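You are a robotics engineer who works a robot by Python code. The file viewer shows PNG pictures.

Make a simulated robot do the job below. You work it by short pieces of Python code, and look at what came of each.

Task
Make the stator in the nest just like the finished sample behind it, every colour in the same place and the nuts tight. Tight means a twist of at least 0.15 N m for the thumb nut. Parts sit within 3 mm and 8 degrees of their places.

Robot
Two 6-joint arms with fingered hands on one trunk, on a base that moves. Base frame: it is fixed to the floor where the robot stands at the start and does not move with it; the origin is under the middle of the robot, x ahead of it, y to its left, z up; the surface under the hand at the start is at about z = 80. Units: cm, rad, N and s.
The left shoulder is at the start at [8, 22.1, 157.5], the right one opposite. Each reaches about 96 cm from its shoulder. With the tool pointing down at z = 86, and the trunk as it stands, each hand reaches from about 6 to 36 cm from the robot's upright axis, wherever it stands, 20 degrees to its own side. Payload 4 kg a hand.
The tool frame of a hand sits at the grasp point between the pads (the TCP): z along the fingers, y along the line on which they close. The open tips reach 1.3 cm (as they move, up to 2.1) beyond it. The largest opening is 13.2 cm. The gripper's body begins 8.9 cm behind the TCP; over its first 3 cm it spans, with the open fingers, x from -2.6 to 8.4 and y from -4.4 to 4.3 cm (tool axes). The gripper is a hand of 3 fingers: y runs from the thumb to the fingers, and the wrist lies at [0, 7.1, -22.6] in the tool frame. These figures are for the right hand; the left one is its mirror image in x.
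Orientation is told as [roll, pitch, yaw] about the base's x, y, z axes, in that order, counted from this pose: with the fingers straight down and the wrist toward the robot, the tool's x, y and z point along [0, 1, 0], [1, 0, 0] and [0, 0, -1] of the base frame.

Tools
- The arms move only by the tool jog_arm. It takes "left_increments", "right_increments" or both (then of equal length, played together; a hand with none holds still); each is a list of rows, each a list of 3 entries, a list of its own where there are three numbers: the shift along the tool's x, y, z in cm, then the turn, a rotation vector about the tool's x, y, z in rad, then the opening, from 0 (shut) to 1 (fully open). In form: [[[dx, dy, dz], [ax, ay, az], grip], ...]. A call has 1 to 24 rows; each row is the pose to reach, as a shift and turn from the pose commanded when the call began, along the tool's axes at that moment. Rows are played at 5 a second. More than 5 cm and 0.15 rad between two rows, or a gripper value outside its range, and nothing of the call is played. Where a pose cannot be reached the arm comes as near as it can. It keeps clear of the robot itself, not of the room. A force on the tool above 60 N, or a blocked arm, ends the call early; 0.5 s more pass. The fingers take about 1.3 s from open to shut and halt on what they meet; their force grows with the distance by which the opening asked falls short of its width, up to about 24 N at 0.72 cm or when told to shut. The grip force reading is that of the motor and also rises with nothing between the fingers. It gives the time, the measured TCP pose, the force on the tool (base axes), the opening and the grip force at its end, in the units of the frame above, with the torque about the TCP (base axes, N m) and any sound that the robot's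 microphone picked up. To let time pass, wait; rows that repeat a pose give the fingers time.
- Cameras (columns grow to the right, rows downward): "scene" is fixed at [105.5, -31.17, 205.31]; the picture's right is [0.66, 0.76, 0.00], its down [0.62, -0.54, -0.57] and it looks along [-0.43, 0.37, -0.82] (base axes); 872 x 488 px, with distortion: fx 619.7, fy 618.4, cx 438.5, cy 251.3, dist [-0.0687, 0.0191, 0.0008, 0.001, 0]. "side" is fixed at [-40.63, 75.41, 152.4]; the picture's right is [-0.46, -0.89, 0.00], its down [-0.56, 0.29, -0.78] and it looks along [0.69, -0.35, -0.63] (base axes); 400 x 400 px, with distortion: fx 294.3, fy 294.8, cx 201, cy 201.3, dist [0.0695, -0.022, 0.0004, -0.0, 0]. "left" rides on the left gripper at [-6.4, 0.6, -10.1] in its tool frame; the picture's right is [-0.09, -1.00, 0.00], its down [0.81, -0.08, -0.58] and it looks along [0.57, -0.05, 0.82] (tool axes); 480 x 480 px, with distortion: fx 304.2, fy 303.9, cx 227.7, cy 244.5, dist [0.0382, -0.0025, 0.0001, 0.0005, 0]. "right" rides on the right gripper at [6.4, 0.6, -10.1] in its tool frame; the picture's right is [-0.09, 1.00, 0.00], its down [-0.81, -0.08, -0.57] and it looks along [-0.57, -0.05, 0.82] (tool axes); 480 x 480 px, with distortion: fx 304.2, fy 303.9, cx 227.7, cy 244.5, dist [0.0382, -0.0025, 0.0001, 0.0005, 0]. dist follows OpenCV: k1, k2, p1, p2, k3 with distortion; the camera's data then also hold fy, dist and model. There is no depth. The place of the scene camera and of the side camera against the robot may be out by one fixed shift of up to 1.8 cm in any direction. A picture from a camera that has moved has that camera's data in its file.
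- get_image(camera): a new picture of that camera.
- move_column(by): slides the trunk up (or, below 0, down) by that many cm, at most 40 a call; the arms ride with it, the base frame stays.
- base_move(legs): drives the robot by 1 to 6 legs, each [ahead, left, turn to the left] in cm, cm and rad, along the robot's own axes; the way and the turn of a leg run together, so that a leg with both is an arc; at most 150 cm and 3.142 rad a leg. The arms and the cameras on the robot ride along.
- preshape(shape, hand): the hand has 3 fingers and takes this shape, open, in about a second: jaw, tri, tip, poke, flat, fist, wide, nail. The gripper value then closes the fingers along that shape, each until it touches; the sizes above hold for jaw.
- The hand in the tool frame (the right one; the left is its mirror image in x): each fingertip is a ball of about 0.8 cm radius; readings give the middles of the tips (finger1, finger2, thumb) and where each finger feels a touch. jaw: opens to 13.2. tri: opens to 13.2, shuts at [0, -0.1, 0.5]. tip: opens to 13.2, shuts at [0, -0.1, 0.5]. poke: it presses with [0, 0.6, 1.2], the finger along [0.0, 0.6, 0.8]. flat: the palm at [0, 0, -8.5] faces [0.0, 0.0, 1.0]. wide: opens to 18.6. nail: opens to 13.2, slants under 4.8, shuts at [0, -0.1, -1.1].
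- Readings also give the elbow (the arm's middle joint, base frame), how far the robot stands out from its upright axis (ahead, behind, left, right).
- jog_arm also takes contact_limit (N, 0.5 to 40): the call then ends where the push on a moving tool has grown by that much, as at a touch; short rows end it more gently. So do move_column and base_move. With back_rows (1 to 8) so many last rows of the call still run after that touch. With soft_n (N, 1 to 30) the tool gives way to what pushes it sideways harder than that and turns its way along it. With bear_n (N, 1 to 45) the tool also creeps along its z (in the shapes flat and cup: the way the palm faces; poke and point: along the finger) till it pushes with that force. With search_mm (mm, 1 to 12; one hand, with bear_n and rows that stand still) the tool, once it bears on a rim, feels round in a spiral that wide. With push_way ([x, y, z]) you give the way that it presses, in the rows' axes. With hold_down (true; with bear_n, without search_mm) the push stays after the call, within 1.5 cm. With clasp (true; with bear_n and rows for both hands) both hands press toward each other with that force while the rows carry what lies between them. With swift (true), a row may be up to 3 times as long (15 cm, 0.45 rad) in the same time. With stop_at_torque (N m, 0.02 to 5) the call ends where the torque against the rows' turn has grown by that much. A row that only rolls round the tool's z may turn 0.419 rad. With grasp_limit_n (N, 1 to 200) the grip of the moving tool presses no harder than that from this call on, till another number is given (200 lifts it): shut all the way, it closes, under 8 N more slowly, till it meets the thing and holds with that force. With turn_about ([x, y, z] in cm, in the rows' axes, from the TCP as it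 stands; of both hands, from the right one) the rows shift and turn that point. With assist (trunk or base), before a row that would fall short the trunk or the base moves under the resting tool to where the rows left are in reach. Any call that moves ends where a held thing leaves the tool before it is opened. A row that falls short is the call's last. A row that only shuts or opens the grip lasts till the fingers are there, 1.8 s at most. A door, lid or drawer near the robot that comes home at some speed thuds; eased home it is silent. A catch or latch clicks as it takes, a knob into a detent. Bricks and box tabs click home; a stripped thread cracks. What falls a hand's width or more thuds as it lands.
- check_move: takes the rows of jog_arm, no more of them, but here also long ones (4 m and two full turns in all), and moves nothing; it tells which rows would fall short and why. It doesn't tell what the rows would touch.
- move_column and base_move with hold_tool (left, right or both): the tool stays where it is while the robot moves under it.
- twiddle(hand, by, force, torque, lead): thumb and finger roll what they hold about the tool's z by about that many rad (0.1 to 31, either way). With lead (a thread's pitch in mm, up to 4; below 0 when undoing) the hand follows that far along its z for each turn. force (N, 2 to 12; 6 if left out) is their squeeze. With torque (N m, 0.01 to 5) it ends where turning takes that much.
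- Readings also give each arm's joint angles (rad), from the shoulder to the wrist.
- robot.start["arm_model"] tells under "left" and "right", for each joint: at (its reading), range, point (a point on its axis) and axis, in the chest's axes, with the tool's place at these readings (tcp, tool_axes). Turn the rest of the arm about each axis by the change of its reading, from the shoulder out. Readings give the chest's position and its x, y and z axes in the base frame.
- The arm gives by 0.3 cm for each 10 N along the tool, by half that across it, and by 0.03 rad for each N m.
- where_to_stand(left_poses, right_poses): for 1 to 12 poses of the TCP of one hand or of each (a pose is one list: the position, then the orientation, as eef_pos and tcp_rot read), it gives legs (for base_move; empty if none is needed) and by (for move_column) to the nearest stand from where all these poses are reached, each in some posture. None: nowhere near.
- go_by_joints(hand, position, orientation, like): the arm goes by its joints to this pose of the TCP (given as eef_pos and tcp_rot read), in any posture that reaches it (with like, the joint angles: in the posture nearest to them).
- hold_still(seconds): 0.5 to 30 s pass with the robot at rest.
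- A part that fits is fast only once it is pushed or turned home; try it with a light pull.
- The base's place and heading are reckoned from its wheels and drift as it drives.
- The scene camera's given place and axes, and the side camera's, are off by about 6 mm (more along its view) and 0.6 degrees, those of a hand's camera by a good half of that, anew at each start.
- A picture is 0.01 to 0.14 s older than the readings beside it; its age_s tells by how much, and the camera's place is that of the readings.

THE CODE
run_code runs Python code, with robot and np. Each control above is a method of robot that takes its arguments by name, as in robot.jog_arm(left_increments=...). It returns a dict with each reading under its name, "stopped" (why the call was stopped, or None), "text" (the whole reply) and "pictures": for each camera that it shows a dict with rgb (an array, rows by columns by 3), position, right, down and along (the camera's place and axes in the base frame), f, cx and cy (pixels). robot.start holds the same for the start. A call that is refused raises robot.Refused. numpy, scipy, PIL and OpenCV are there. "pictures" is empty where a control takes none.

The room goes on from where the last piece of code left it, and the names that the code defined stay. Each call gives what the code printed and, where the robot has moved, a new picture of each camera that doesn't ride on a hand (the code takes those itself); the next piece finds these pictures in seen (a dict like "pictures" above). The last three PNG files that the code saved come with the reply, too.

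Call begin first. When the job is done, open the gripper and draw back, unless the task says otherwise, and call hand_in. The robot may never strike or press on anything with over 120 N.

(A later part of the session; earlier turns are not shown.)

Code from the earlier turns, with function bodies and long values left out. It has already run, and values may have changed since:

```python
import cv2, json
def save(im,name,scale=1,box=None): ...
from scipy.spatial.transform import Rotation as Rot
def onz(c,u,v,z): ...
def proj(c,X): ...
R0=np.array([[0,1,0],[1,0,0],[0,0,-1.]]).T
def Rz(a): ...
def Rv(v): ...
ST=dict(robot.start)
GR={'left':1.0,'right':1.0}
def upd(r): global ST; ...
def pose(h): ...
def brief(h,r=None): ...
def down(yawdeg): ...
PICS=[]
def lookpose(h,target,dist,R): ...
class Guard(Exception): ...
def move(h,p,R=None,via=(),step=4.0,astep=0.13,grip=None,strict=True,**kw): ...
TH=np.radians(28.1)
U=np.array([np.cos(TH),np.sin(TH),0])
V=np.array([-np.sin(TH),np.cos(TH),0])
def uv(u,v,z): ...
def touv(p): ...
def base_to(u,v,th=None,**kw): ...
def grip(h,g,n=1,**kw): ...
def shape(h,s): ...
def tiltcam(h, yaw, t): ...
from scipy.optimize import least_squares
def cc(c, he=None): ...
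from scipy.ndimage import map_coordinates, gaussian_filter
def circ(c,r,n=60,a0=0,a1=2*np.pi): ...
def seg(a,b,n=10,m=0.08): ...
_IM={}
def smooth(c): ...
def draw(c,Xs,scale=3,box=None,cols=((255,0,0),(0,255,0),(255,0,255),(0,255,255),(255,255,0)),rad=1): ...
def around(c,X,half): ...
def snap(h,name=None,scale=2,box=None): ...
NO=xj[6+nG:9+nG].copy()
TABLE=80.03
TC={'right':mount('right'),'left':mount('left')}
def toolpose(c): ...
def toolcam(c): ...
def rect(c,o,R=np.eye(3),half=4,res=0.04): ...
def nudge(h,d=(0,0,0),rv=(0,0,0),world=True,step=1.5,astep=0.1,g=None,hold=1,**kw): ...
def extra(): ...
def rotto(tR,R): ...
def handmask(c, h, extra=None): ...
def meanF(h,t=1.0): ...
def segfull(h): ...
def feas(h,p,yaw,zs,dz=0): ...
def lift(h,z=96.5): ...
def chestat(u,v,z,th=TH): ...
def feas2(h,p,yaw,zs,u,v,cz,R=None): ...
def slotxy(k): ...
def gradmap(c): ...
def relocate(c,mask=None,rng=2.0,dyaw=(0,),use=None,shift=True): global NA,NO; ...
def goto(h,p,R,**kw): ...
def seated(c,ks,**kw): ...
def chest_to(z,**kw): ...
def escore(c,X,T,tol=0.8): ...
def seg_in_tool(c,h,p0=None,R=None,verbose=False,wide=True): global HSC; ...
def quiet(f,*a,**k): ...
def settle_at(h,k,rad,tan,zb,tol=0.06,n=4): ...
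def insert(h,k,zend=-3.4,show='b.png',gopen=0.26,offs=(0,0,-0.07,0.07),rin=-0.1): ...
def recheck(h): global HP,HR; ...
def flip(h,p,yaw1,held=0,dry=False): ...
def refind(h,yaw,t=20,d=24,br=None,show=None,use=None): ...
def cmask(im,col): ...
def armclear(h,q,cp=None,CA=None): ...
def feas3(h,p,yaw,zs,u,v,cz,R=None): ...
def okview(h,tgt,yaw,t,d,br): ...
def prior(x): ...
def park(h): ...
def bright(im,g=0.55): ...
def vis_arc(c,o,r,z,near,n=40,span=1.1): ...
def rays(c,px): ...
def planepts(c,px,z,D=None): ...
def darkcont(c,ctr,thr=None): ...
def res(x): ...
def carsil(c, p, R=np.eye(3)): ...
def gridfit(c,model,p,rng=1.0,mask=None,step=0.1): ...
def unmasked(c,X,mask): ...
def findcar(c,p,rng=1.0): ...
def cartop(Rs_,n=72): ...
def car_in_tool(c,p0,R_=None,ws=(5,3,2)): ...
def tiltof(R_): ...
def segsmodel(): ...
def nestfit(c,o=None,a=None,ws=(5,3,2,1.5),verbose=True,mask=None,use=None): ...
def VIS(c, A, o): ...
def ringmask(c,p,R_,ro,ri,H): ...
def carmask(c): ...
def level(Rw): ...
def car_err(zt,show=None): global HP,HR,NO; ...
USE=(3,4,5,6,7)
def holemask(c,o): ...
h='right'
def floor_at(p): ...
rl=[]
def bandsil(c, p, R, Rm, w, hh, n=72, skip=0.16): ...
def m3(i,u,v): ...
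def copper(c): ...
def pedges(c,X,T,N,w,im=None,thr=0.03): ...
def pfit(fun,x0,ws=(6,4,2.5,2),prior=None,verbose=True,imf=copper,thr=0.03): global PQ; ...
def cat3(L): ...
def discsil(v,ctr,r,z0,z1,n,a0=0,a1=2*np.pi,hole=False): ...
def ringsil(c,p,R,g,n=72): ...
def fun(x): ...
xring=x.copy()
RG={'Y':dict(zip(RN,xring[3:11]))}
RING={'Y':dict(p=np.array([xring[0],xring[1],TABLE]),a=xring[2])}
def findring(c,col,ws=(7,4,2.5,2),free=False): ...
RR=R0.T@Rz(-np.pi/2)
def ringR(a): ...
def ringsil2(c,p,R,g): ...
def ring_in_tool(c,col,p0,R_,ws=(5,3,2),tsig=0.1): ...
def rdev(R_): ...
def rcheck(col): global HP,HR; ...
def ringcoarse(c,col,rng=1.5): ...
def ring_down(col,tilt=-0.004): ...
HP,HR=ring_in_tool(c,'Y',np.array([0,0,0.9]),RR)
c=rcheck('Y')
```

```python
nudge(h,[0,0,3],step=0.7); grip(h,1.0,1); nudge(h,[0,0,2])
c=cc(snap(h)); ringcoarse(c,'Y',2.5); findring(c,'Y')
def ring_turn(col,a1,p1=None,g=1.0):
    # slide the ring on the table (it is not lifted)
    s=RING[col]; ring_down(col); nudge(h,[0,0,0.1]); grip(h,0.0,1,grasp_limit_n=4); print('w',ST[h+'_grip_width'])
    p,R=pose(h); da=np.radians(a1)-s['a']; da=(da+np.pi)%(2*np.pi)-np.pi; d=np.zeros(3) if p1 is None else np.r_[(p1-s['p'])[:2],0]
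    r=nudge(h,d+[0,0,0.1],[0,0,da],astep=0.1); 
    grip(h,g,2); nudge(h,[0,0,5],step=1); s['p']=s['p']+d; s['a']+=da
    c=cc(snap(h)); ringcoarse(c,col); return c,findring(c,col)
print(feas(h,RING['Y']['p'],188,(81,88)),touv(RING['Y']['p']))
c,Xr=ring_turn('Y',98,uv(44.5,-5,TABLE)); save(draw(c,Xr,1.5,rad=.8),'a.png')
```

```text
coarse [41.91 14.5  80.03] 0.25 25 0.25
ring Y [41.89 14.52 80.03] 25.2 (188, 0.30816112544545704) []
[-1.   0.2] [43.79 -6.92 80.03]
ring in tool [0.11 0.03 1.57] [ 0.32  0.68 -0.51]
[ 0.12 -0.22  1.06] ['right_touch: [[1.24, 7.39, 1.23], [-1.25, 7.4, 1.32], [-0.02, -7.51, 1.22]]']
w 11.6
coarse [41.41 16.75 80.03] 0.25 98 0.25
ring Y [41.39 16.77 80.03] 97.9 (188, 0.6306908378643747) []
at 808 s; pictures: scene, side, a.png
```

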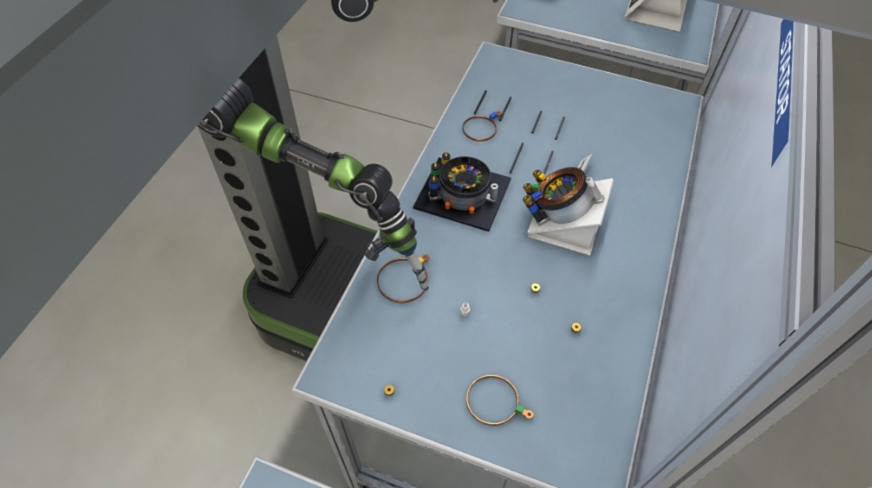

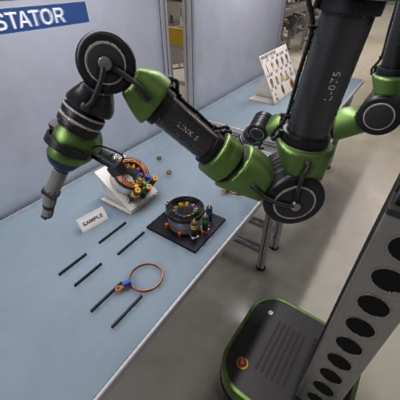

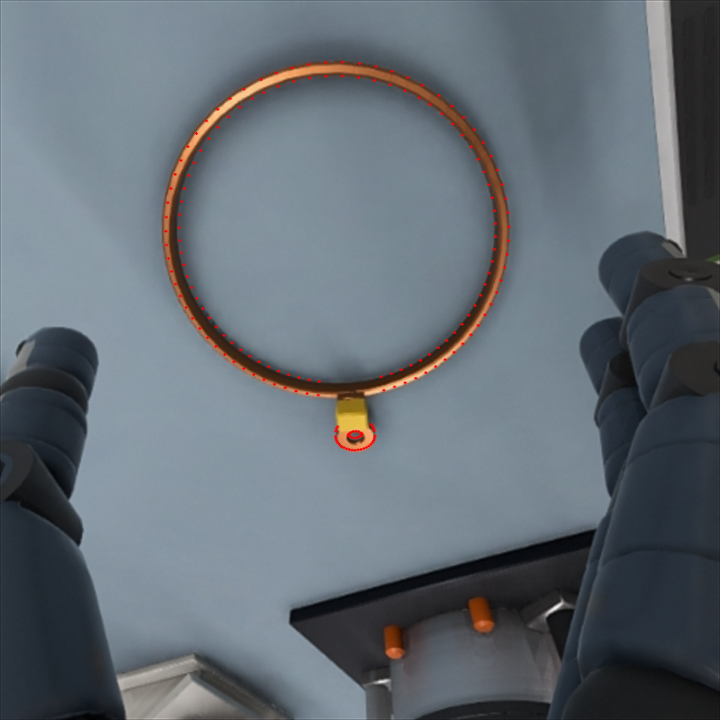

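```python
RRd=RR.copy(); RRl=R0.T.copy(); RR=RRl
s=RING['Y']; move(h,s['p']+Rz(s['a'])@[1.25,0,7],ringR(s['a'])); shape(h,'wide')
for g in (0.86,0.83,0.80):
    grip(h,g,2); print(g,ST['right_grip_width'],ST['right_fingertips'])
grip(h,0.85,2)
def ring_down2(col,tilt=-0.025):
    global HP,HR
    s=RING[col]; off=(8.31+1.2-(RG[col]['Rm']+0.95))/2
    for up in (2.6,1.3):
        c=cc(snap(h)); quiet(findring,c,col); tp,tR=toolpose(c); R=ringR(s['a'])@Rv([tilt,0,0]); d=s['p']+Rz(s['a'])@[off,0,up]-tp
        r=nudge(h,d,rotto(tR,R),step=0.7,contact_limit=3)
        if r['stopped']: raise Guard('early touch')
    for i in range(2):
        c=cc(snap(h)); p,R_=ring_in_tool(c,col,np.array([0,-off,1.0]),Rv([-tilt,0,0])@RR); lug=p+R_@[8.31,0,1]; print('ring in tool',p,rdev(R_),'lug',lug)
        if i==0: nudge(h,[(lug[0]+p[0])/2,p[1]+off,0],[0,0,np.radians(rdev(R_)[2])],world=False)
    HP,HR=p,R_
    r=quiet(nudge,h,[0,0,-1.2],step=0.08,contact_limit=2); print(meanF(h,0.6),[l for l in extra() if h+'_touch' in l],ST[h+'_fingertips'])
    c=cc(snap(h)); HP,HR=ring_in_tool(c,col,HP-[0,0,0.5],HR,ws=(9,5,3,2)); print('before',HP,rdev(HR),PQ); return c
def rshow(c,col,name='a.png'):
    t=toolcam(c); save(draw(t,ringsil2(t,HP,HR,RG[col])[0],2,(0,0,480,380),rad=.8),name)
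c=ring_down2('Y'); rshow(c,'Y')
```

```text
0.86 16.09 [[1.22, 8.94, -0.41], [-1.17, 8.92, -0.47], [0.02, -8.88, -0.48]]
0.83 15.47 [[1.18, 8.36, -0.09], [-1.19, 8.32, -0.12], [0.01, -8.5, -0.17]]
0.8 14.79 [[1.18, 8.36, -0.05], [-1.19, 8.32, -0.06], [-0.03, -8.3, -0.04]]
ring in tool [ 0.   -1.39  1.1 ] [1.58 0.65 0.06] lug [-0.02  6.94  0.33]
ring in tool [ 0.05 -1.16  1.05] [1.69 0.7  0.07] lug [0.03 7.17 0.3 ]
[0.55 0.17 1.32] ['right_touch: [-, -, [-0.05, -8.88, 0.45]]'] [[1.15, 8.73, -0.2], [-1.19, 8.61, -0.29], [0.03, -8.9, -0.42]]
before [ 0.04 -1.18  0.19] [ 1.27  0.36 -0.19] (154, 0.3053291920520058)
at 824 s; pictures: scene, side, a.png
```

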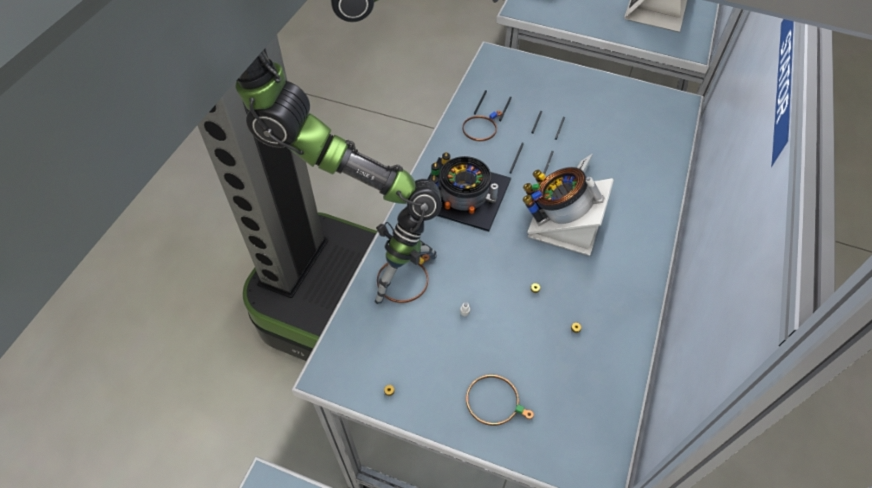

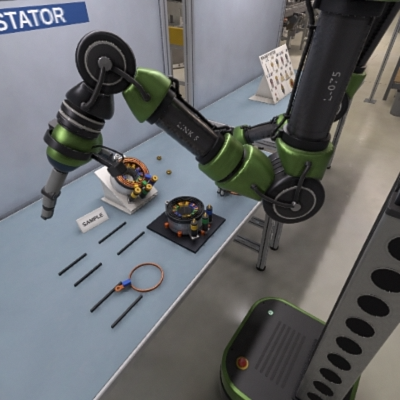

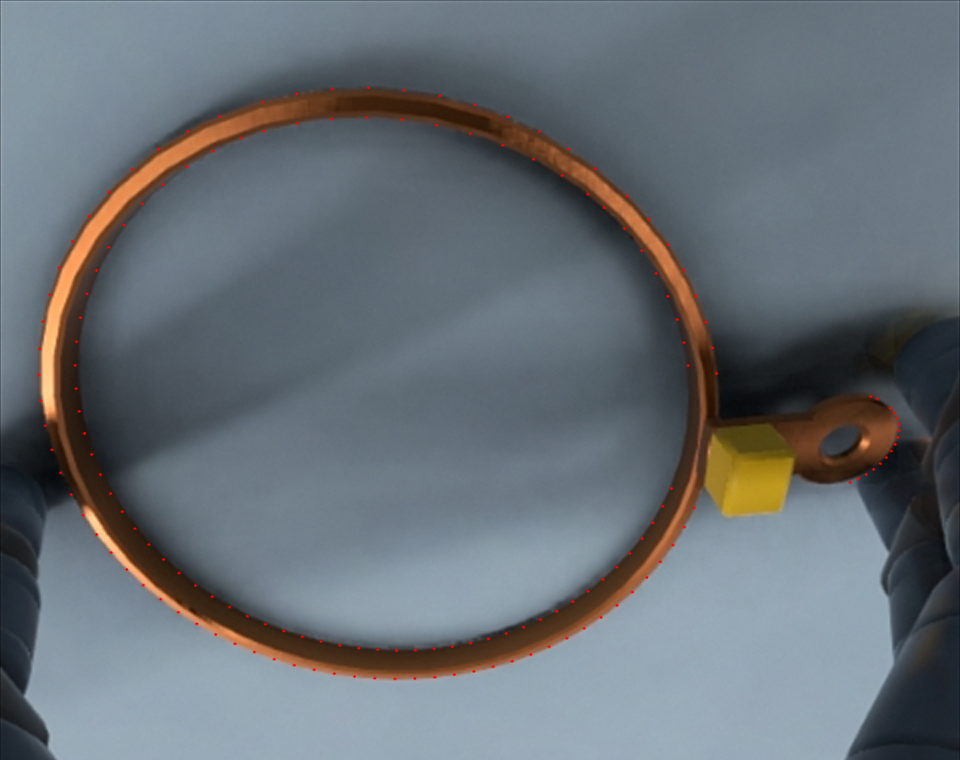

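```python
def ringsil2(c,p,R,g):
    X,T,N=ringsil(c,p,R,g)
    if RR is not RRl:
        k=np.ones(len(X),bool); k[-16:]=False; k[-44:-38]=False; k[-22:-16]=False; return X[k],T[k],N[k]
    return X,T,N
def handmask2(c,h):
    t=toolcam(c); m=np.zeros((480,480),np.uint8)
    for tp in c['tips']:
        sg=np.sign(tp[1]); B=np.array([tp[0],sg*4.0,-8.0])
        for s_ in np.linspace(0,1,14):
            q=tp+(B-tp)*s_+[0,sg*1.2*np.sin(np.pi*s_),0]; dep=(q-t['position'])@t['along']
            if dep>2: cv2.circle(m,tuple(int(v) for v in np.clip(proj(t,q)[0],-2000,2000)),int(304*(0.95+0.5*s_)/dep),1,-1)
    return cv2.dilate(m,np.ones((5,5),np.uint8))>0
_hm=handmask
def handmask(c,h,extra=None): return handmask2(c,h) if abs(c['tips'][2,1])>6.3 and extra is None else _hm(c,h,extra)
r=upd(robot.jog_arm(right_increments=[[[0,0,0],[0,0,0],0.6]]*3,bear_n=5,grasp_limit_n=7)); GR[h]=0.6; print(ST['right_wrist_force'],ST['right_fingertips'],extra())
rcheck('Y')
nudge(h,[0,0,1.1],step=0.2); print(meanF(h,0.6),ST['right_fingertips'],extra()); c=rcheck('Y'); rshow(c,'Y')
for d in (-V*5,V*5,-V*7.5,V*7.5,U*2.5,-U*2.5,-V*7.5,V*7.5):
    r=nudge(h,d,step=2.5)
    if r['stopped']: break
    rcheck('Y')
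print(ST['t'],ST['right_fingertips'],extra())
```

```text
[-0.7, -0.5, 6.6] [[1.15, 7.78, 0.25], [-1.19, 7.9, 0.19], [0.01, -8.31, -0.03]] ['left_mean force: [0.07, 0.13, 0.24]', 'right_mean force: [-0.43, -1.06, 7.95]', 'right_touch: [[0.94, 7.58, 0.4], [-0.79, 7.41, -0.07], [-0.02, -7.85, 0.33]]']
held [-0.01 -1.51  0.52] [ 0.95  0.29 -0.84] (144, 0.345757950903345) 14.24 6.9
[-0.53  0.74  5.73] [[1.21, 6.85, 0.59], [-1.24, 7.22, 0.57], [0.02, -7.47, 0.53]] ['left_mean force: [0.03, -0.45, -0.13]', 'right_mean force: [-0.53, 0.74, 5.73]', 'right_touch: [[0.56, 6.56, 0.78], [-0.79, 6.64, 0.81], [0.01, -8.08, 1.06]]']
held [ 0.19 -2.15  1.24] [-0.3   0.22  1.9 ] (106, 0.17425654220785847) 12.98 5.5
held [-0.04 -2.11  1.63] [ 0.73  0.32 -0.63] (151, 0.2776503072739558) 12.98 5.2
held [-0.06 -2.29  1.6 ] [ 0.85  0.54 -0.35] (157, 0.3063698392943341) 12.97 5.0
held [-0.04 -2.06  1.65] [ 0.71  0.53 -0.37] (162, 0.3039825671029015) 12.94 5.0
held [-0.07 -2.36  1.54] [ 0.64  0.63 -0.38] (158, 0.3082195813395527) 12.95 4.5
held [-0.04 -2.34  1.54] [ 0.75  0.45 -0.3 ] (162, 0.31380793859624834) 12.95 4.6
held [-0.05 -2.24  1.61] [ 0.93  0.74 -0.16] (160, 0.30096090329477376) 12.95 4.3
held [-0.04 -2.13  1.62] [ 0.7   0.49 -0.13] (162, 0.3086262870614938) 12.95 4.9
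held [-0.06 -2.32  1.57] [ 0.75  0.57 -0.21] (159, 0.32862791816507203) 12.95 4.8
837.1 [[1.23, 6.69, 0.72], [-1.17, 7.2, 0.58], [-0.05, -7.44, 0.43]] ['right_touch: [[0.51, 6.49, 1.0], [-0.88, 6.62, 0.98], [-0.13, -8.29, 0.98]]']
at 837 s; pictures: scene, side, a.png
```

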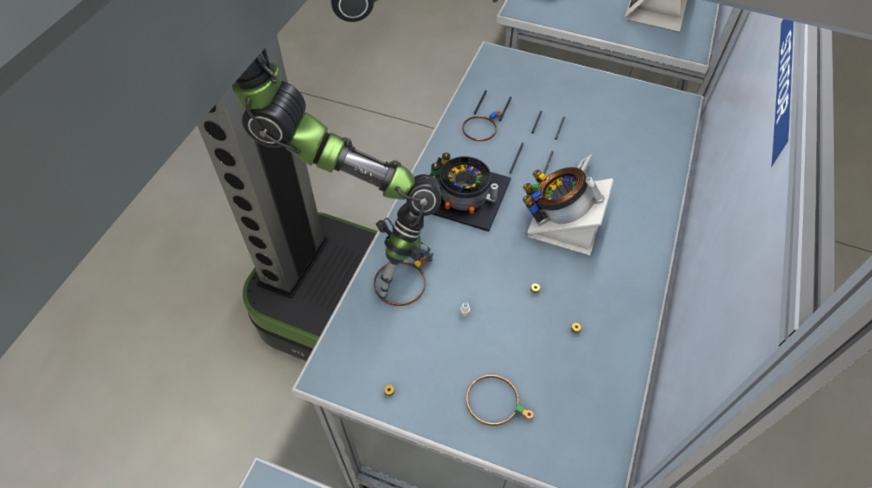

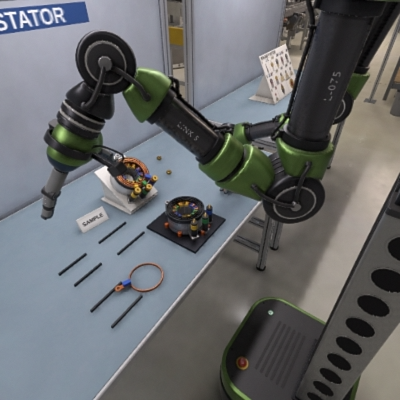

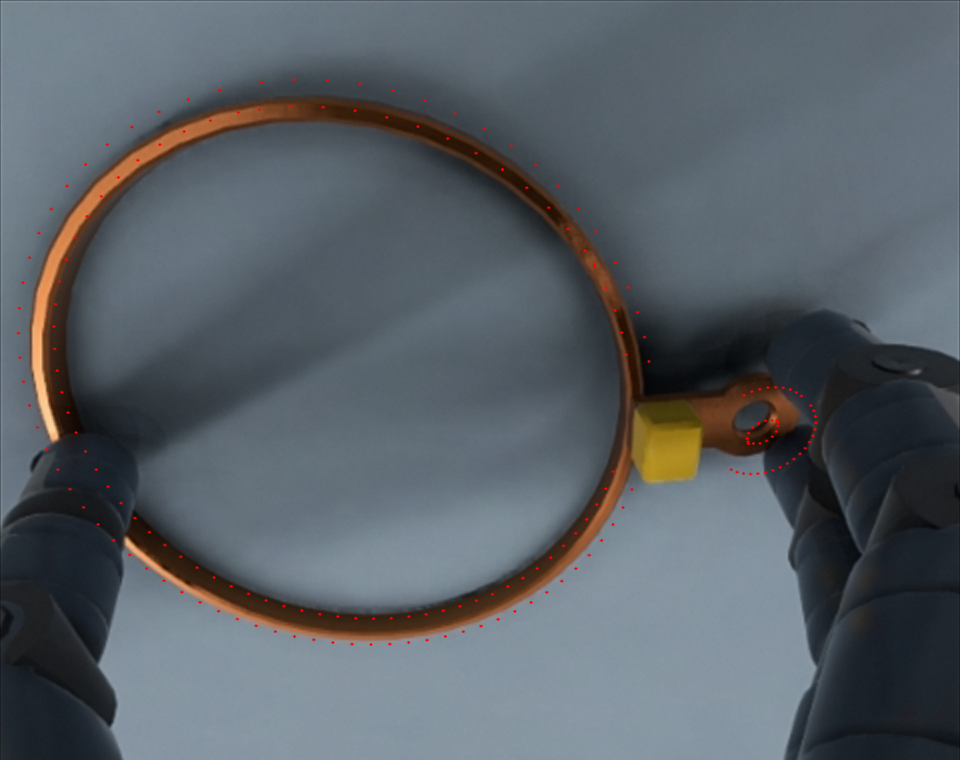

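```python
nudge(h,[0,0,3],step=0.5); grip(h,0.75,1); nudge(h,[0,0,3]); shape(h,'tip'); RR=RRd
s=RING['Y']; s['p']=np.r_[(pose(h)[0]-Rz(s['a'])@[2.2,0,0])[:2],TABLE]
c=cc(snap(h)); ringcoarse(c,'Y',2); findring(c,'Y')
move(h,s['p']+[0,0,8],ringR(s['a'])); c=cc(snap(h)); findring(c,'Y')
pc=uv(34,-5,TABLE); im=rect(c,pc,Rz(TH),half=8,res=0.02)
for j in range(0,800,50): cv2.line(im,(j,395),(j,405),(255,0,0),1)
save(im,'a.png'); print(touv(s['p']))
for row in (200,400,600):
    pr=im[row-3:row-1].mean((0,2)); print(row,[(round(34+(j-400)*0.02,1),int(pr[j])) for j in range(270,400,10)])
```

```text
STOP: stopped in row 4 (right hand): the held thing left the tool; the commanded pose is now the measured one
coarse [41.67 15.59 80.03] 0.25 99 0.25
ring Y [41.65 15.56 80.03] 98.1 (188, 0.49569924243972163) []
ring Y [41.62 15.71 80.03] 97.8 (188, 0.5612482951507537) []
[44.11 -5.75 80.03]
200 [(31.4, 37), (31.6, 40), (31.8, 42), (32.0, 38), (32.2, 42), (32.4, 42), (32.6, 124), (32.8, 176), (33.0, 168), (33.2, 117), (33.4, 125), (33.6, 126), (33.8, 126)]
400 [(31.4, 37), (31.6, 38), (31.8, 40), (32.0, 85), (32.2, 35), (32.4, 41), (32.6, 35), (32.8, 152), (33.0, 85), (33.2, 168), (33.4, 129), (33.6, 129), (33.8, 129)]
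600 [(31.4, 0), (31.6, 0), (31.8, 0), (32.0, 0), (32.2, 0), (32.4, 0), (32.6, 0), (32.8, 0), (33.0, 0), (33.2, 0), (33.4, 0), (33.6, 125), (33.8, 114)]
at 844 s; pictures: scene, side, a.png
```

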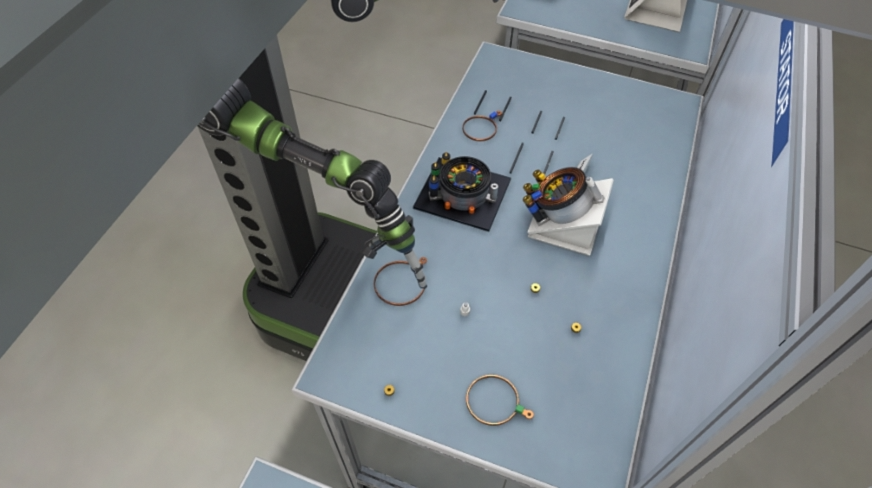

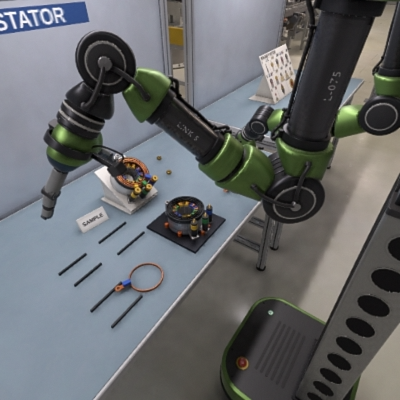

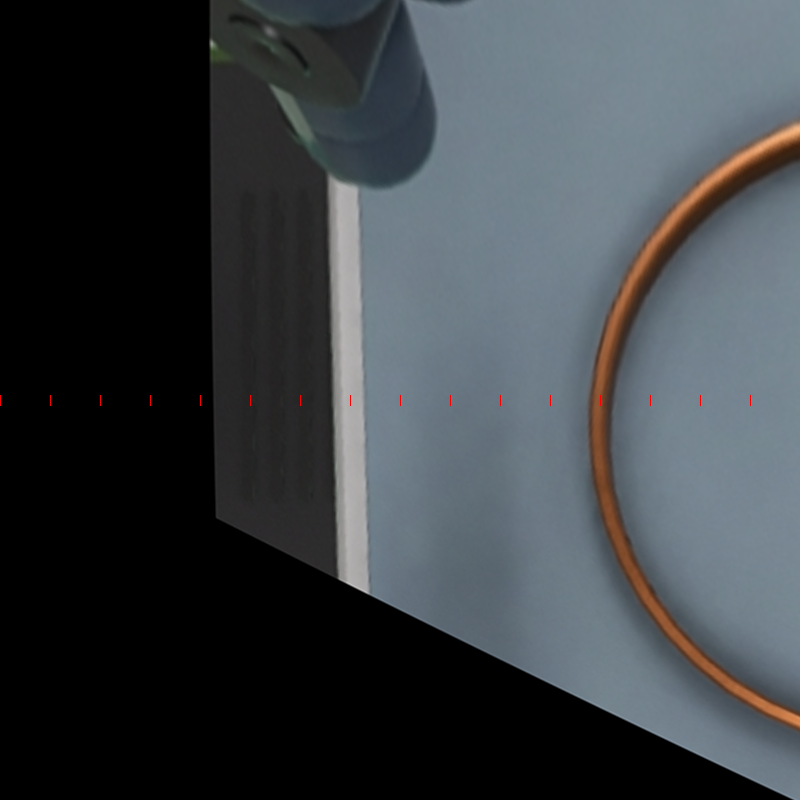

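```python
c,Xr=ring_turn('Y',52,uv(37.8,-14,TABLE)); save(draw(c,Xr,1.5,rad=.8),'a.png'); print(touv(RING['Y']['p']))
for st in [(2,34,157),(2,38,156),(4,40,157),(4,44,156)]: print(st,feas2(h,RING['Y']['p'],52,(81,86,90),*st),feas2(h,NO,176,(88,94),*st))
```

```text
ring in tool [ 0.04 -0.1   1.64] [ 0.14  0.69 -0.59]
[0.01 0.07 1.61] ['right_touch: [[1.25, 7.41, 1.28], -, [-0.06, -7.47, 1.21]]']
w 11.92
coarse [40.34  5.35 80.03] 0.25 53 0.25
ring Y [40.32  5.4  80.03] 52.2 (188, 0.41517219988456644) []
[ 38.11 -14.23  80.03]
(2, 34, 157) {-1: 0.17} {-1: 0.43}
(2, 38, 156) {-1: 0.21} {-1: 0.38}
(4, 40, 157) {-1: 0.27} {-1: 0.31}
(4, 44, 156) {-1: 0.3} {-1: 0.28}
at 858 s; pictures: scene, side, a.png
```

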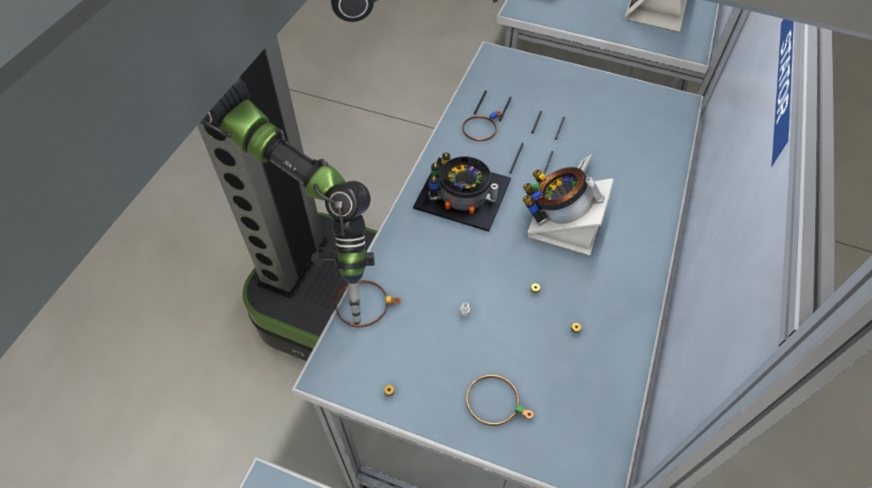

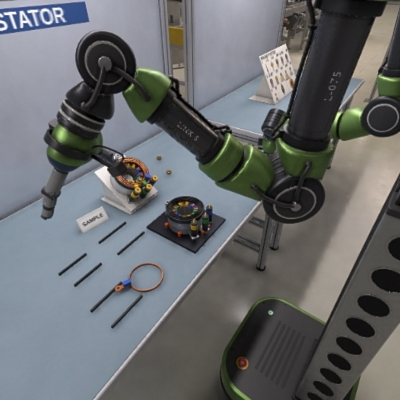

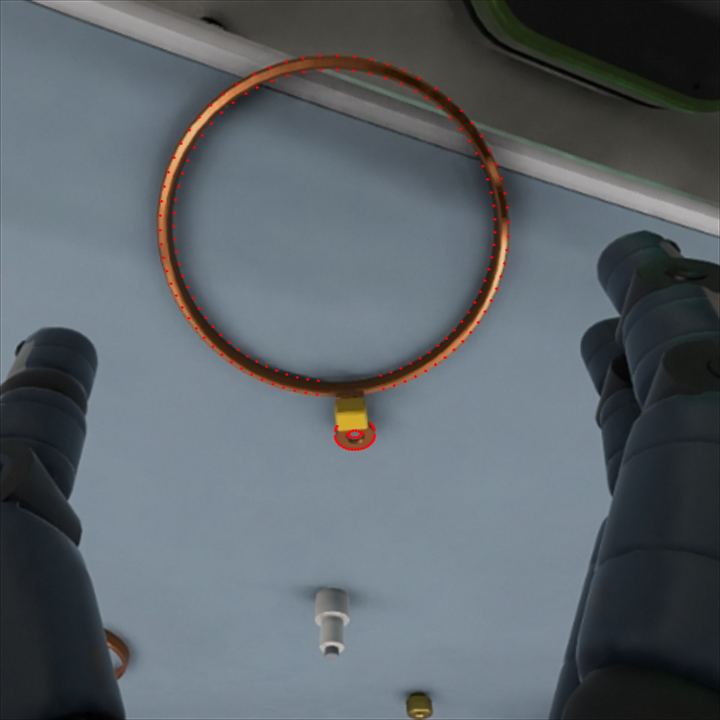

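```python
move(h,uv(40,-18,97),down(120)); base_to(4,40); chest_to(157)
XC_,TC_=cartop([6.57]); EXTRA=[segsmodel()]
def nestmask(c): 
    return handmask(c,h)|holemask(c,NO)
R=tiltcam(h,176,10); goto(h,lookpose(h,NO+[0,0,1],21,R),R,br=-1); cn1=cc(snap(h)); relocate(cn1,nestmask(cn1),rng=1.0,use=USE)
R=tiltcam(h,130,-5); goto(h,lookpose(h,NO+[0,0,1],21,R),R,br=-1); cn2=cc(snap(h))
save(bright(np.hstack([draw(c_,[],2.2,around(c_,NO,160)) for c_ in (cn1,cn2)]),0.7),'b.png')
RR=RRl; s=RING['Y']; goto(h,uv(42,-4,95),down(90),br=-1); goto(h,s['p']+[0,0,8],ringR(s['a']),br=-1)
c=cc(snap(h)); ringcoarse(c,'Y',1.2); Xr=findring(c,'Y'); save(draw(c,Xr,1.5,rad=.8),'a.png')
```

```text
base uv [ 3.9  40.34] hd 28.1 None
chest z 157.08 None
fit n=387 inl=0.91 med=0.20
nest moved [0.06 0.33 0.07] yaw 0.29
coarse [40.32  5.6  80.03] 0.25 53 0.25
ring Y [40.35  5.63 80.03] 52.4 (188, 0.5364351087722329) []
at 871 s; pictures: scene, side, b.png, a.png
```

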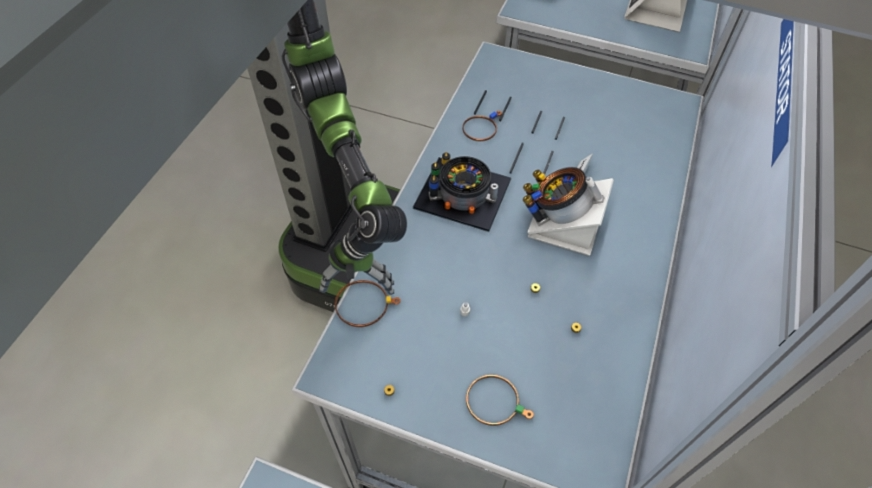

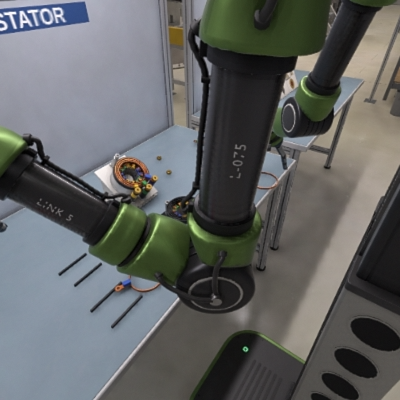

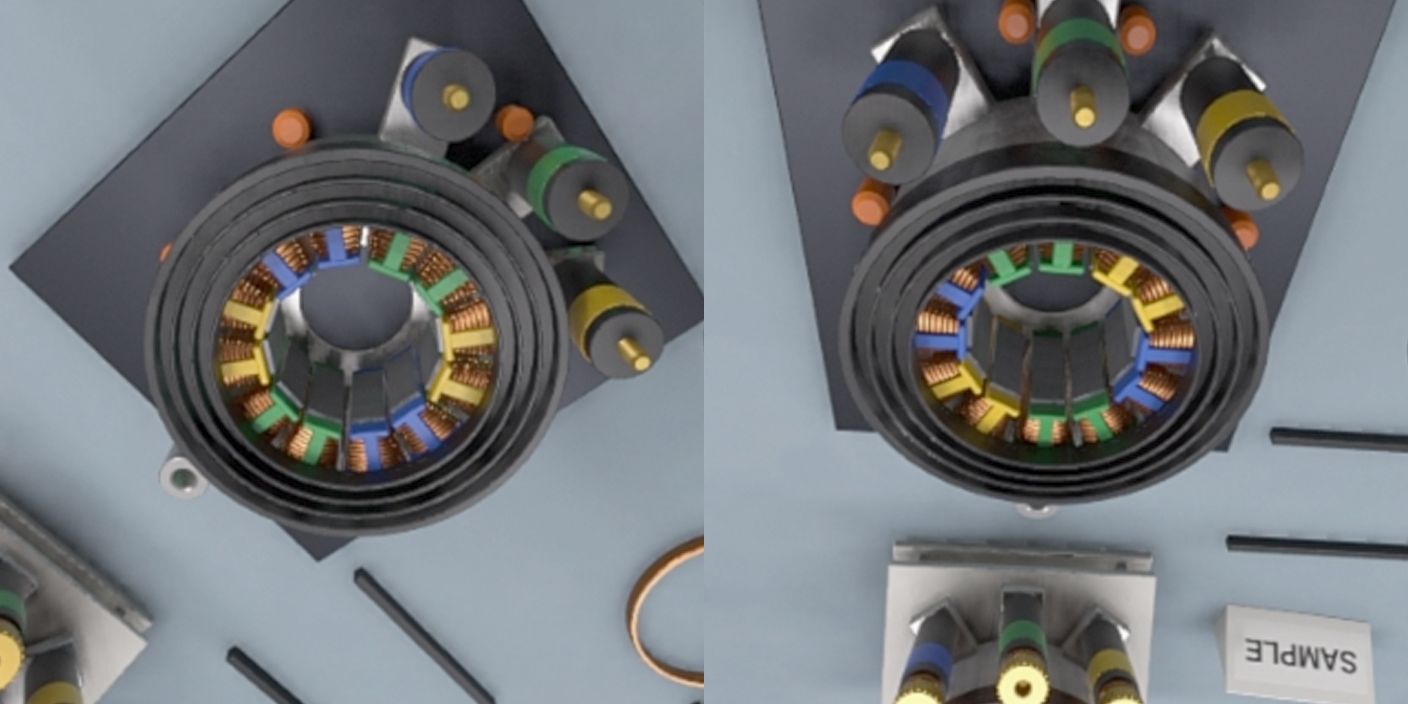

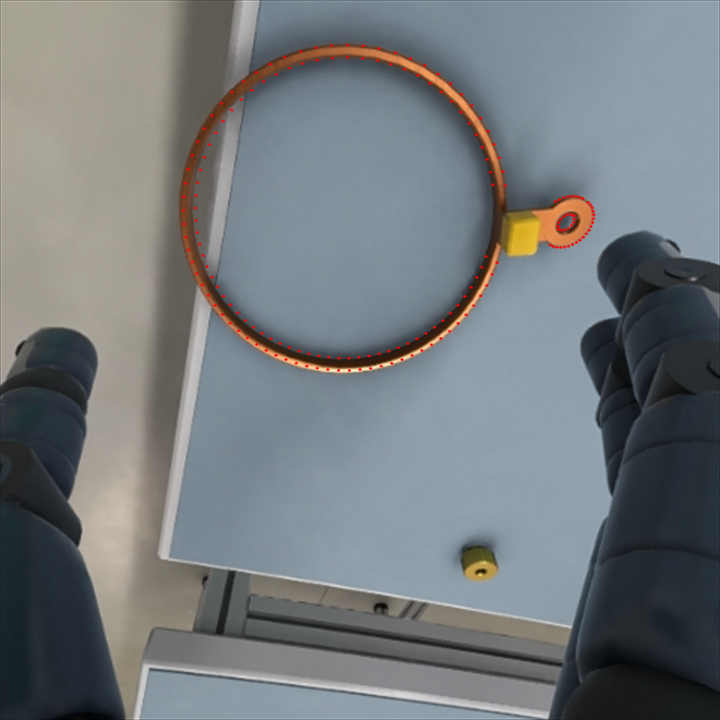

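```python
AL=TC['right'][1][:,2]; SC=0.985
def g7_down(col,show='a.png'):
    global HP,HR
    s=RING[col]; Rm=RG[col]['Rm']*SC; span=7.2+Rm+0.95; tilt=-(1.72-0.25+0.1)/span
    tips=np.array(ST[h+'_fingertips']); fy=tips[:2,1].mean() if GR[h]<1 else 7.4
    Rin=Rv([-tilt,0,0])@RRl; want=np.array([0,fy,0.5])-Rin@[7.47,0,1.72]   # true ring origin in tool
    c=cc(snap(h)); quiet(findring,c,col); tp,tR=toolpose(c); R=Rz(s['a'])@Rin.T
    nudge(h,s['p']+[0,0,2.2]-R@want-tp,rotto(tR,R),step=1.0,contact_limit=3)
    p,R_=want+Rin@[0,0,-2.2]-0.22*AL,Rin
    for up in (0.9,0.5):
        c=cc(snap(h)); p,R_=ring_in_tool(c,col,p,R_,ws=(8,5,3,2)); pt=p+0.22*AL
        yaw=Rot.from_matrix(Rin.T@R_).as_rotvec()[2]; d=pt+Rin@[0,0,up]-want
        print('err',Rin.T@(pt-want),'yaw %.2f'%np.degrees(yaw),PQ)
        r=nudge(h,d,Rin@[0,0,yaw],world=False,step=0.4,contact_limit=3); p=want+Rin@[0,0,-up]-0.22*AL; R_=Rin
        if r['stopped']: raise Guard('early touch')
    c=cc(snap(h)); p,R_=ring_in_tool(c,col,p,R_); e=Rin.T@(p+0.22*AL-want); yaw=Rot.from_matrix(Rin.T@R_).as_rotvec()[2]; print('err',e,'yaw %.2f'%np.degrees(yaw))
    lat=e[1]+7*yaw
    r=quiet(nudge,h,Rin@[e[0],lat,e[2]-0.12],world=False,step=0.06,contact_limit=1.5); print(r['stopped'] is not None,meanF(h,0.6),[l for l in extra() if h+'_touch' in l])
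    c=cc(snap(h)); HP,HR=ring_in_tool(c,col,want-0.22*AL,Rin); print('before',Rin.T@(HP+0.22*AL-want),np.degrees(Rot.from_matrix(Rin.T@HR).as_rotvec()),PQ); rshow(c,col,show)
g7_down('Y')
```

```text
err [-0.09 -0.11 -2.13] yaw 0.64 (164, 0.346806841196724)
err [ 0.01 -0.   -0.89] yaw 0.42 (149, 0.33409127550422807)
err [-0.08  0.19 -0.19] yaw -15.41
Traceback (most recent call last):
  File "code108", line 21, in <module>
    g7_down('Y')
    ~~~~~~~^^^^^
  File "code108", line 19, in g7_down
    r=quiet(nudge,h,Rin@[e[0],lat,e[2]-0.12],world=False,step=0.06,contact_limit=1.5); print(r['stopped'] is not None,meanF(h,0.6),[l for l in extra() if h+'_touch' in l])
  File "code56", line 4, in quiet
    with contextlib.redirect_stdout(io.StringIO()): return f(*a,**k)
                                                           ~^^^^^^^^
  File "code33", line 8, in nudge
    if n>24-hold: raise Guard('too many rows')
                  ^^^^^^^^^^^^^^^^^^^^^^^^^^^^
Guard: too many rows
at 876 s; pictures: scene, side
```

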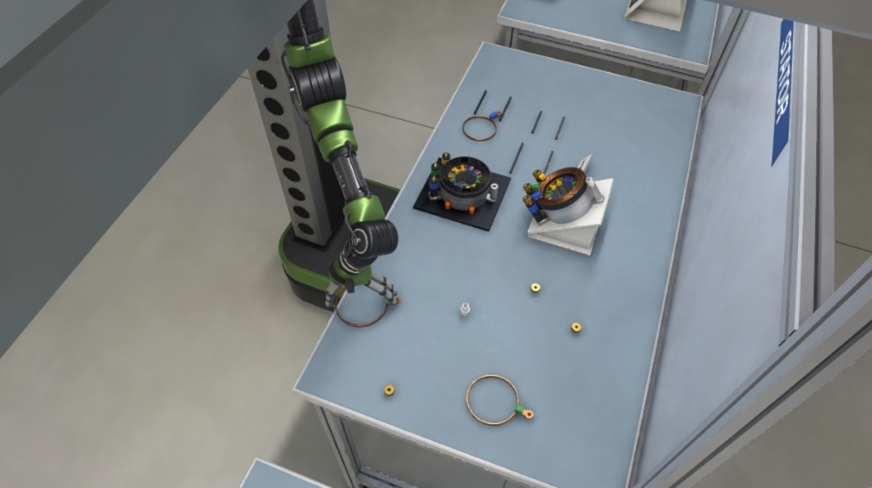

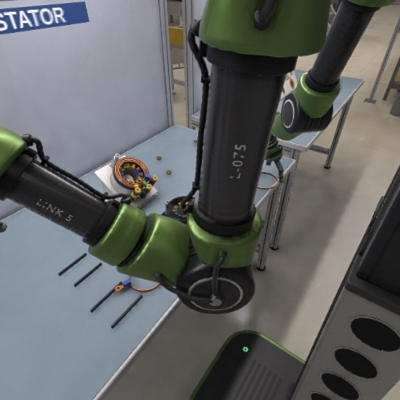

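```python
brief(h); c=cc(snap(h)); m=handmask(c,h); im=c['rgb'].copy(); im[m&~cv2.erode(m.astype(np.uint8),np.ones((3,3),np.uint8)).astype(bool)]=(0,255,0); save(im[:380],'a.png',2)
```

```text
right pos [40.36  5.46 81.94] rot [-0.2 -6.  53.3] F [-0.6, -0.2, 0.6] M [-0.01, 0.0, -0.04] w 13.14 gf 0.0 q [ 0.77  0.24  0.    0.96 -0.56 -1.44 -1.07] stopped None
at 876 s; pictures: a.png
```

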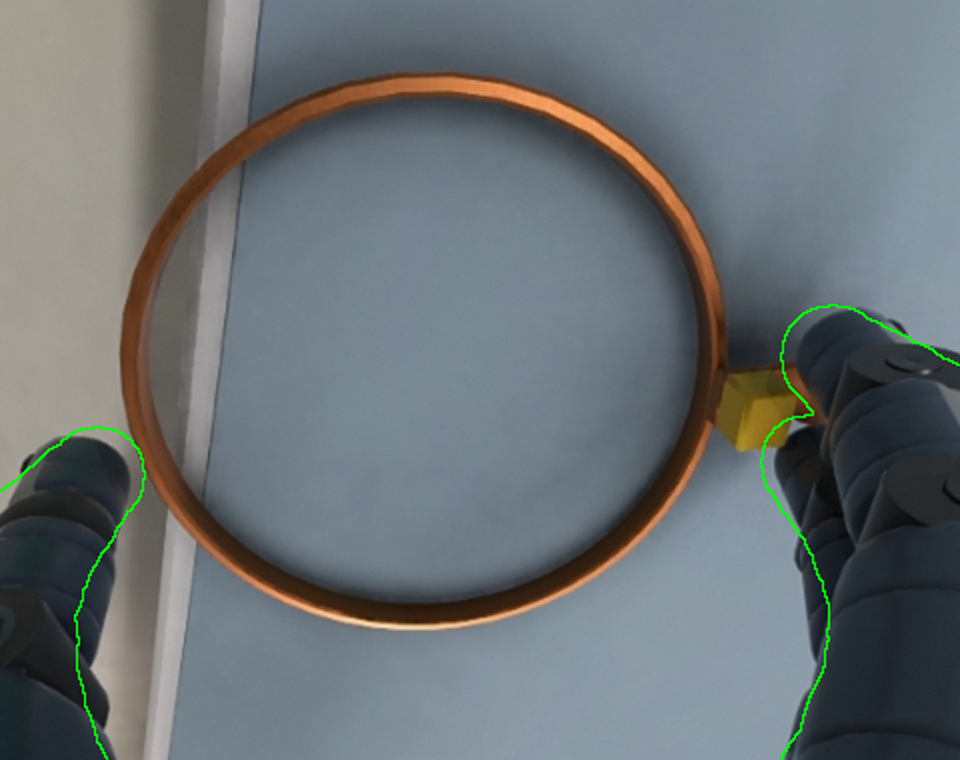

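```python
def colimg(c,col):
    k=(col,c['id'])
    if k not in _IM:
        r,g,b=smooth(c); t=r+g+b+40
        _IM[k]={'Y':np.clip((g-b)/t*1.2,0.03,0.27),'G':np.clip((g-(r+b)/2)/t*1.6,0,0.25),'B':np.clip((b-g)/t*1.6,0.08,0.3)}[col]
    return _IM[k]
def pfit(fun,x0,ws=(6,4,2.5,2),prior=None,verbose=True,imf=copper,thr=0.03):
    x=np.array(x0,float)
    for w in ws:
        E=[]
        for l in fun(x):
            e,n,ok=pedges(l[0],l[1],l[2],l[3],w,l[5] if len(l)>5 else imf(l[0]),thr); E.append((e,n,ok&l[4] if len(l)>4 else ok))
        def res(x):
            r=np.concatenate([((proj(l[0],l[1][ok])-e[ok])*n[ok]).sum(1) for l,(e,n,ok) in zip(fun(x),E) if ok.any()]); fs=max(0.5,w/4)
            r=np.sign(r)*fs*np.sqrt(np.log1p((r/fs)**2))
            return r if prior is None else np.r_[r,prior(x)]
        s=least_squares(res,x,x_scale='jac',max_nfev=30); x=s.x
    global PQ; PQ=(len(s.fun),round(float(np.median(np.abs(s.fun))),2))
    if verbose: print('pfit n=%d med=%.2f'%PQ)
    return x
BK={'Y':dict(x0=5.75,x1=6.72,w=0.68,z0=1.13,z1=2.1)}
def boxsil(c,p,R,b,sel=None,n=7):
    v=R.T@(np.array(c['position'])-p); lo=np.array([b['x0'],-b['w'],b['z0']]); hi=np.array([b['x1'],b['w'],b['z1']]); out=[]; new=[]
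    for i in range(3):
        for j in range(i+1,3):
            k=3-i-j
            for si in (0,1):
                for sj in (0,1):
                    vi=(v[i]>hi[i]) if si else (v[i]<lo[i]); vj=(v[j]>hi[j]) if sj else (v[j]<lo[j]); key=(i,j,si,sj)
                    if (vi!=vj) if sel is None else (key in sel):
                        A=lo.copy(); A[i]=(lo,hi)[si][i]; A[j]=(lo,hi)[sj][j]; B=A.copy(); B[k]=hi[k]; X,T=seg(A,B,n,0.18); N=np.zeros(3); N[i]=2*si-1; N[j]=2*sj-1
                        out.append((X,T,np.tile(N/1.414,(n,1)))); new.append(key)
    X,T,N=cat3(out); return (X@R.T+p,T@R.T,N@R.T),new
# poses of the yellow ring in pictures where its lug shows
samples=[]
for c_ in [PICS[-3],PICS[-4],PICS[-5]]:
    pass
cands=[cc(c_) for c_ in PICS if c_['cam']=='right'][-6:-2]
for c_ in cands[:4]:
    tp,tR=toolpose(c_); s=RING['Y']; p0=tR.T@(s['p']-tp); R0_=tR.T@Rz(s['a'])
    p,R_=ring_in_tool(c_,'Y',p0-0.15*AL,R0_,ws=(8,5,3,2)); print(p,PQ); samples.append((toolcam(c_),p,R_))
for c_ in rl: samples.append((c_,np.array([xring[0],xring[1],TABLE]),Rz(xring[2])))
sels=[boxsil(t,p,R_,BK['Y'])[1] for t,p,R_ in samples]; BN=list(BK['Y'])
def fun(x):
    b=dict(zip(BN,x)); return [(t,*boxsil(t,p,R_,b,se)[0],np.ones(7*len(se),bool),colimg(t,'Y')) for (t,p,R_),se in zip(samples[:3],sels)]
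x=pfit(fun,list(BK['Y'].values()),(4,3,2),prior=lambda x:(x-np.array(list(BK['Y'].values())))/0.1); print(x); BK['Y']=dict(zip(BN,x))
save(np.hstack([draw(l[0],l[1],8,around(l[0],l[1].mean(0),28),rad=1.5) for l in fun(x)]),'a.png')
```

```text
[0.2  0.17 7.62] (191, 0.26)
[0.2  0.17 7.62] (191, 0.25)
[ 0.01 -0.53  3.31] (163, 0.3)
[ 0.12 -0.29  2.08] (150, 0.33)
pfit n=121 med=0.25
[5.95 6.9  0.59 0.94 2.15]
at 876 s; pictures: a.png
```

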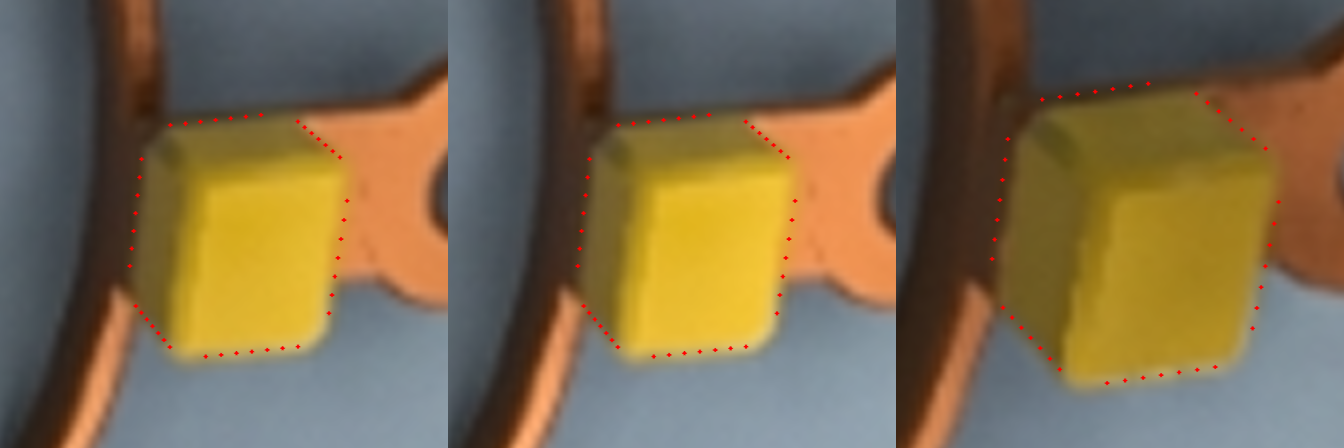

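```python
BK['G']=dict(BK['Y'],x0=BK['Y']['x0']-0.62); BK['B']=dict(BK['Y'],x0=BK['Y']['x0']-1.23)
def ring_in_tool(c,col,p0,R_,ws=(5,3,2),tsig=0.1,extra_mask=None):
    t=toolcam(c); m=handmask(c,h); ok=unmasked(t,ringsil2(t,p0,R_,RG[col])[0],m)
    (Xb,_,_),sel=boxsil(t,p0,R_,BK[col]); okb=unmasked(t,Xb,cv2.erode(m.astype(np.uint8),np.ones((7,7),np.uint8))>0); ci=colimg(t,col)
    if abs(p0[2])<2.2 and RR is RRl and GRIP7: ok[-44:]=False
    def fun(x):
        p=p0+x[:3]; R=Rv(x[3:])@R_
        return [(t,*ringsil2(t,p,R,RG[col]),ok),(t,*boxsil(t,p,R,BK[col],sel)[0],okb,ci)]
    x=pfit(fun,np.zeros(6),ws,prior=lambda x:x[3:]/tsig*0.5,verbose=False); return p0+x[:3],Rv(x[3:])@R_
GRIP7=True
def rshow(c,col,name='a.png'):
    t=toolcam(c); save(draw(t,[ringsil2(t,HP,HR,RG[col])[0],boxsil(t,HP,HR,BK[col])[0][0]],2,(0,0,480,380),rad=.8),name)
def g7_geom(col):
    Rm=RG[col]['Rm']*SC; span=7.3+Rm+0.95; tilt=-(1.72-0.25+0.1)/span
    fy=np.array(ST[h+'_fingertips'])[:2,1].mean() if GR[h]<1 else 7.4
    Rin=Rv([-tilt,0,0])@RRl; return Rin,np.array([0,fy,0.5])-Rin@[7.55,0,1.72]
def g7_touch(col,p,show='a.png'):
    global HP,HR
    Rin,want=g7_geom(col)
    c=cc(snap(h)); p,R_=ring_in_tool(c,col,p,Rin,ws=(7,4,2)); e=Rin.T@(p+0.22*AL-want); yaw=Rot.from_matrix(Rin.T@R_).as_rotvec()[2]; print('err',e,'yaw %.2f'%np.degrees(yaw),PQ)
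    if abs(yaw)>0.04 or np.abs(e[:2]).max()>0.35: HP,HR=p,R_; rshow(c,col,show); raise Guard('odd fit')
    nudge(h,Rin@[e[0],e[1],0],Rin@[0,0,yaw],world=False)
    r=quiet(nudge,h,Rin@[0,0,e[2]-0.12],world=False,step=0.06,contact_limit=1.5); print(r['stopped'] is not None,meanF(h,0.6),[l for l in extra() if h+'_touch' in l])
    c=cc(snap(h)); HP,HR=ring_in_tool(c,col,want-0.22*AL,Rin); print('before',Rin.T@(HP+0.22*AL-want),np.degrees(Rot.from_matrix(Rin.T@HR).as_rotvec()),PQ); rshow(c,col,show)
Rin,want=g7_geom('Y'); g7_touch('Y',want+Rin@[0,0,-0.4]-0.22*AL)
```

```text
err [ 0.01 -0.01 -0.52] yaw -0.38 (177, 0.34)
False [0.64 0.62 0.56] ['right_touch: [-, [-0.82, 7.24, 0.56], -]']
before [-0.05  0.    0.03] [ 0.5  -0.54  0.06] (171, 0.32)
at 880 s; pictures: scene, side, a.png
```

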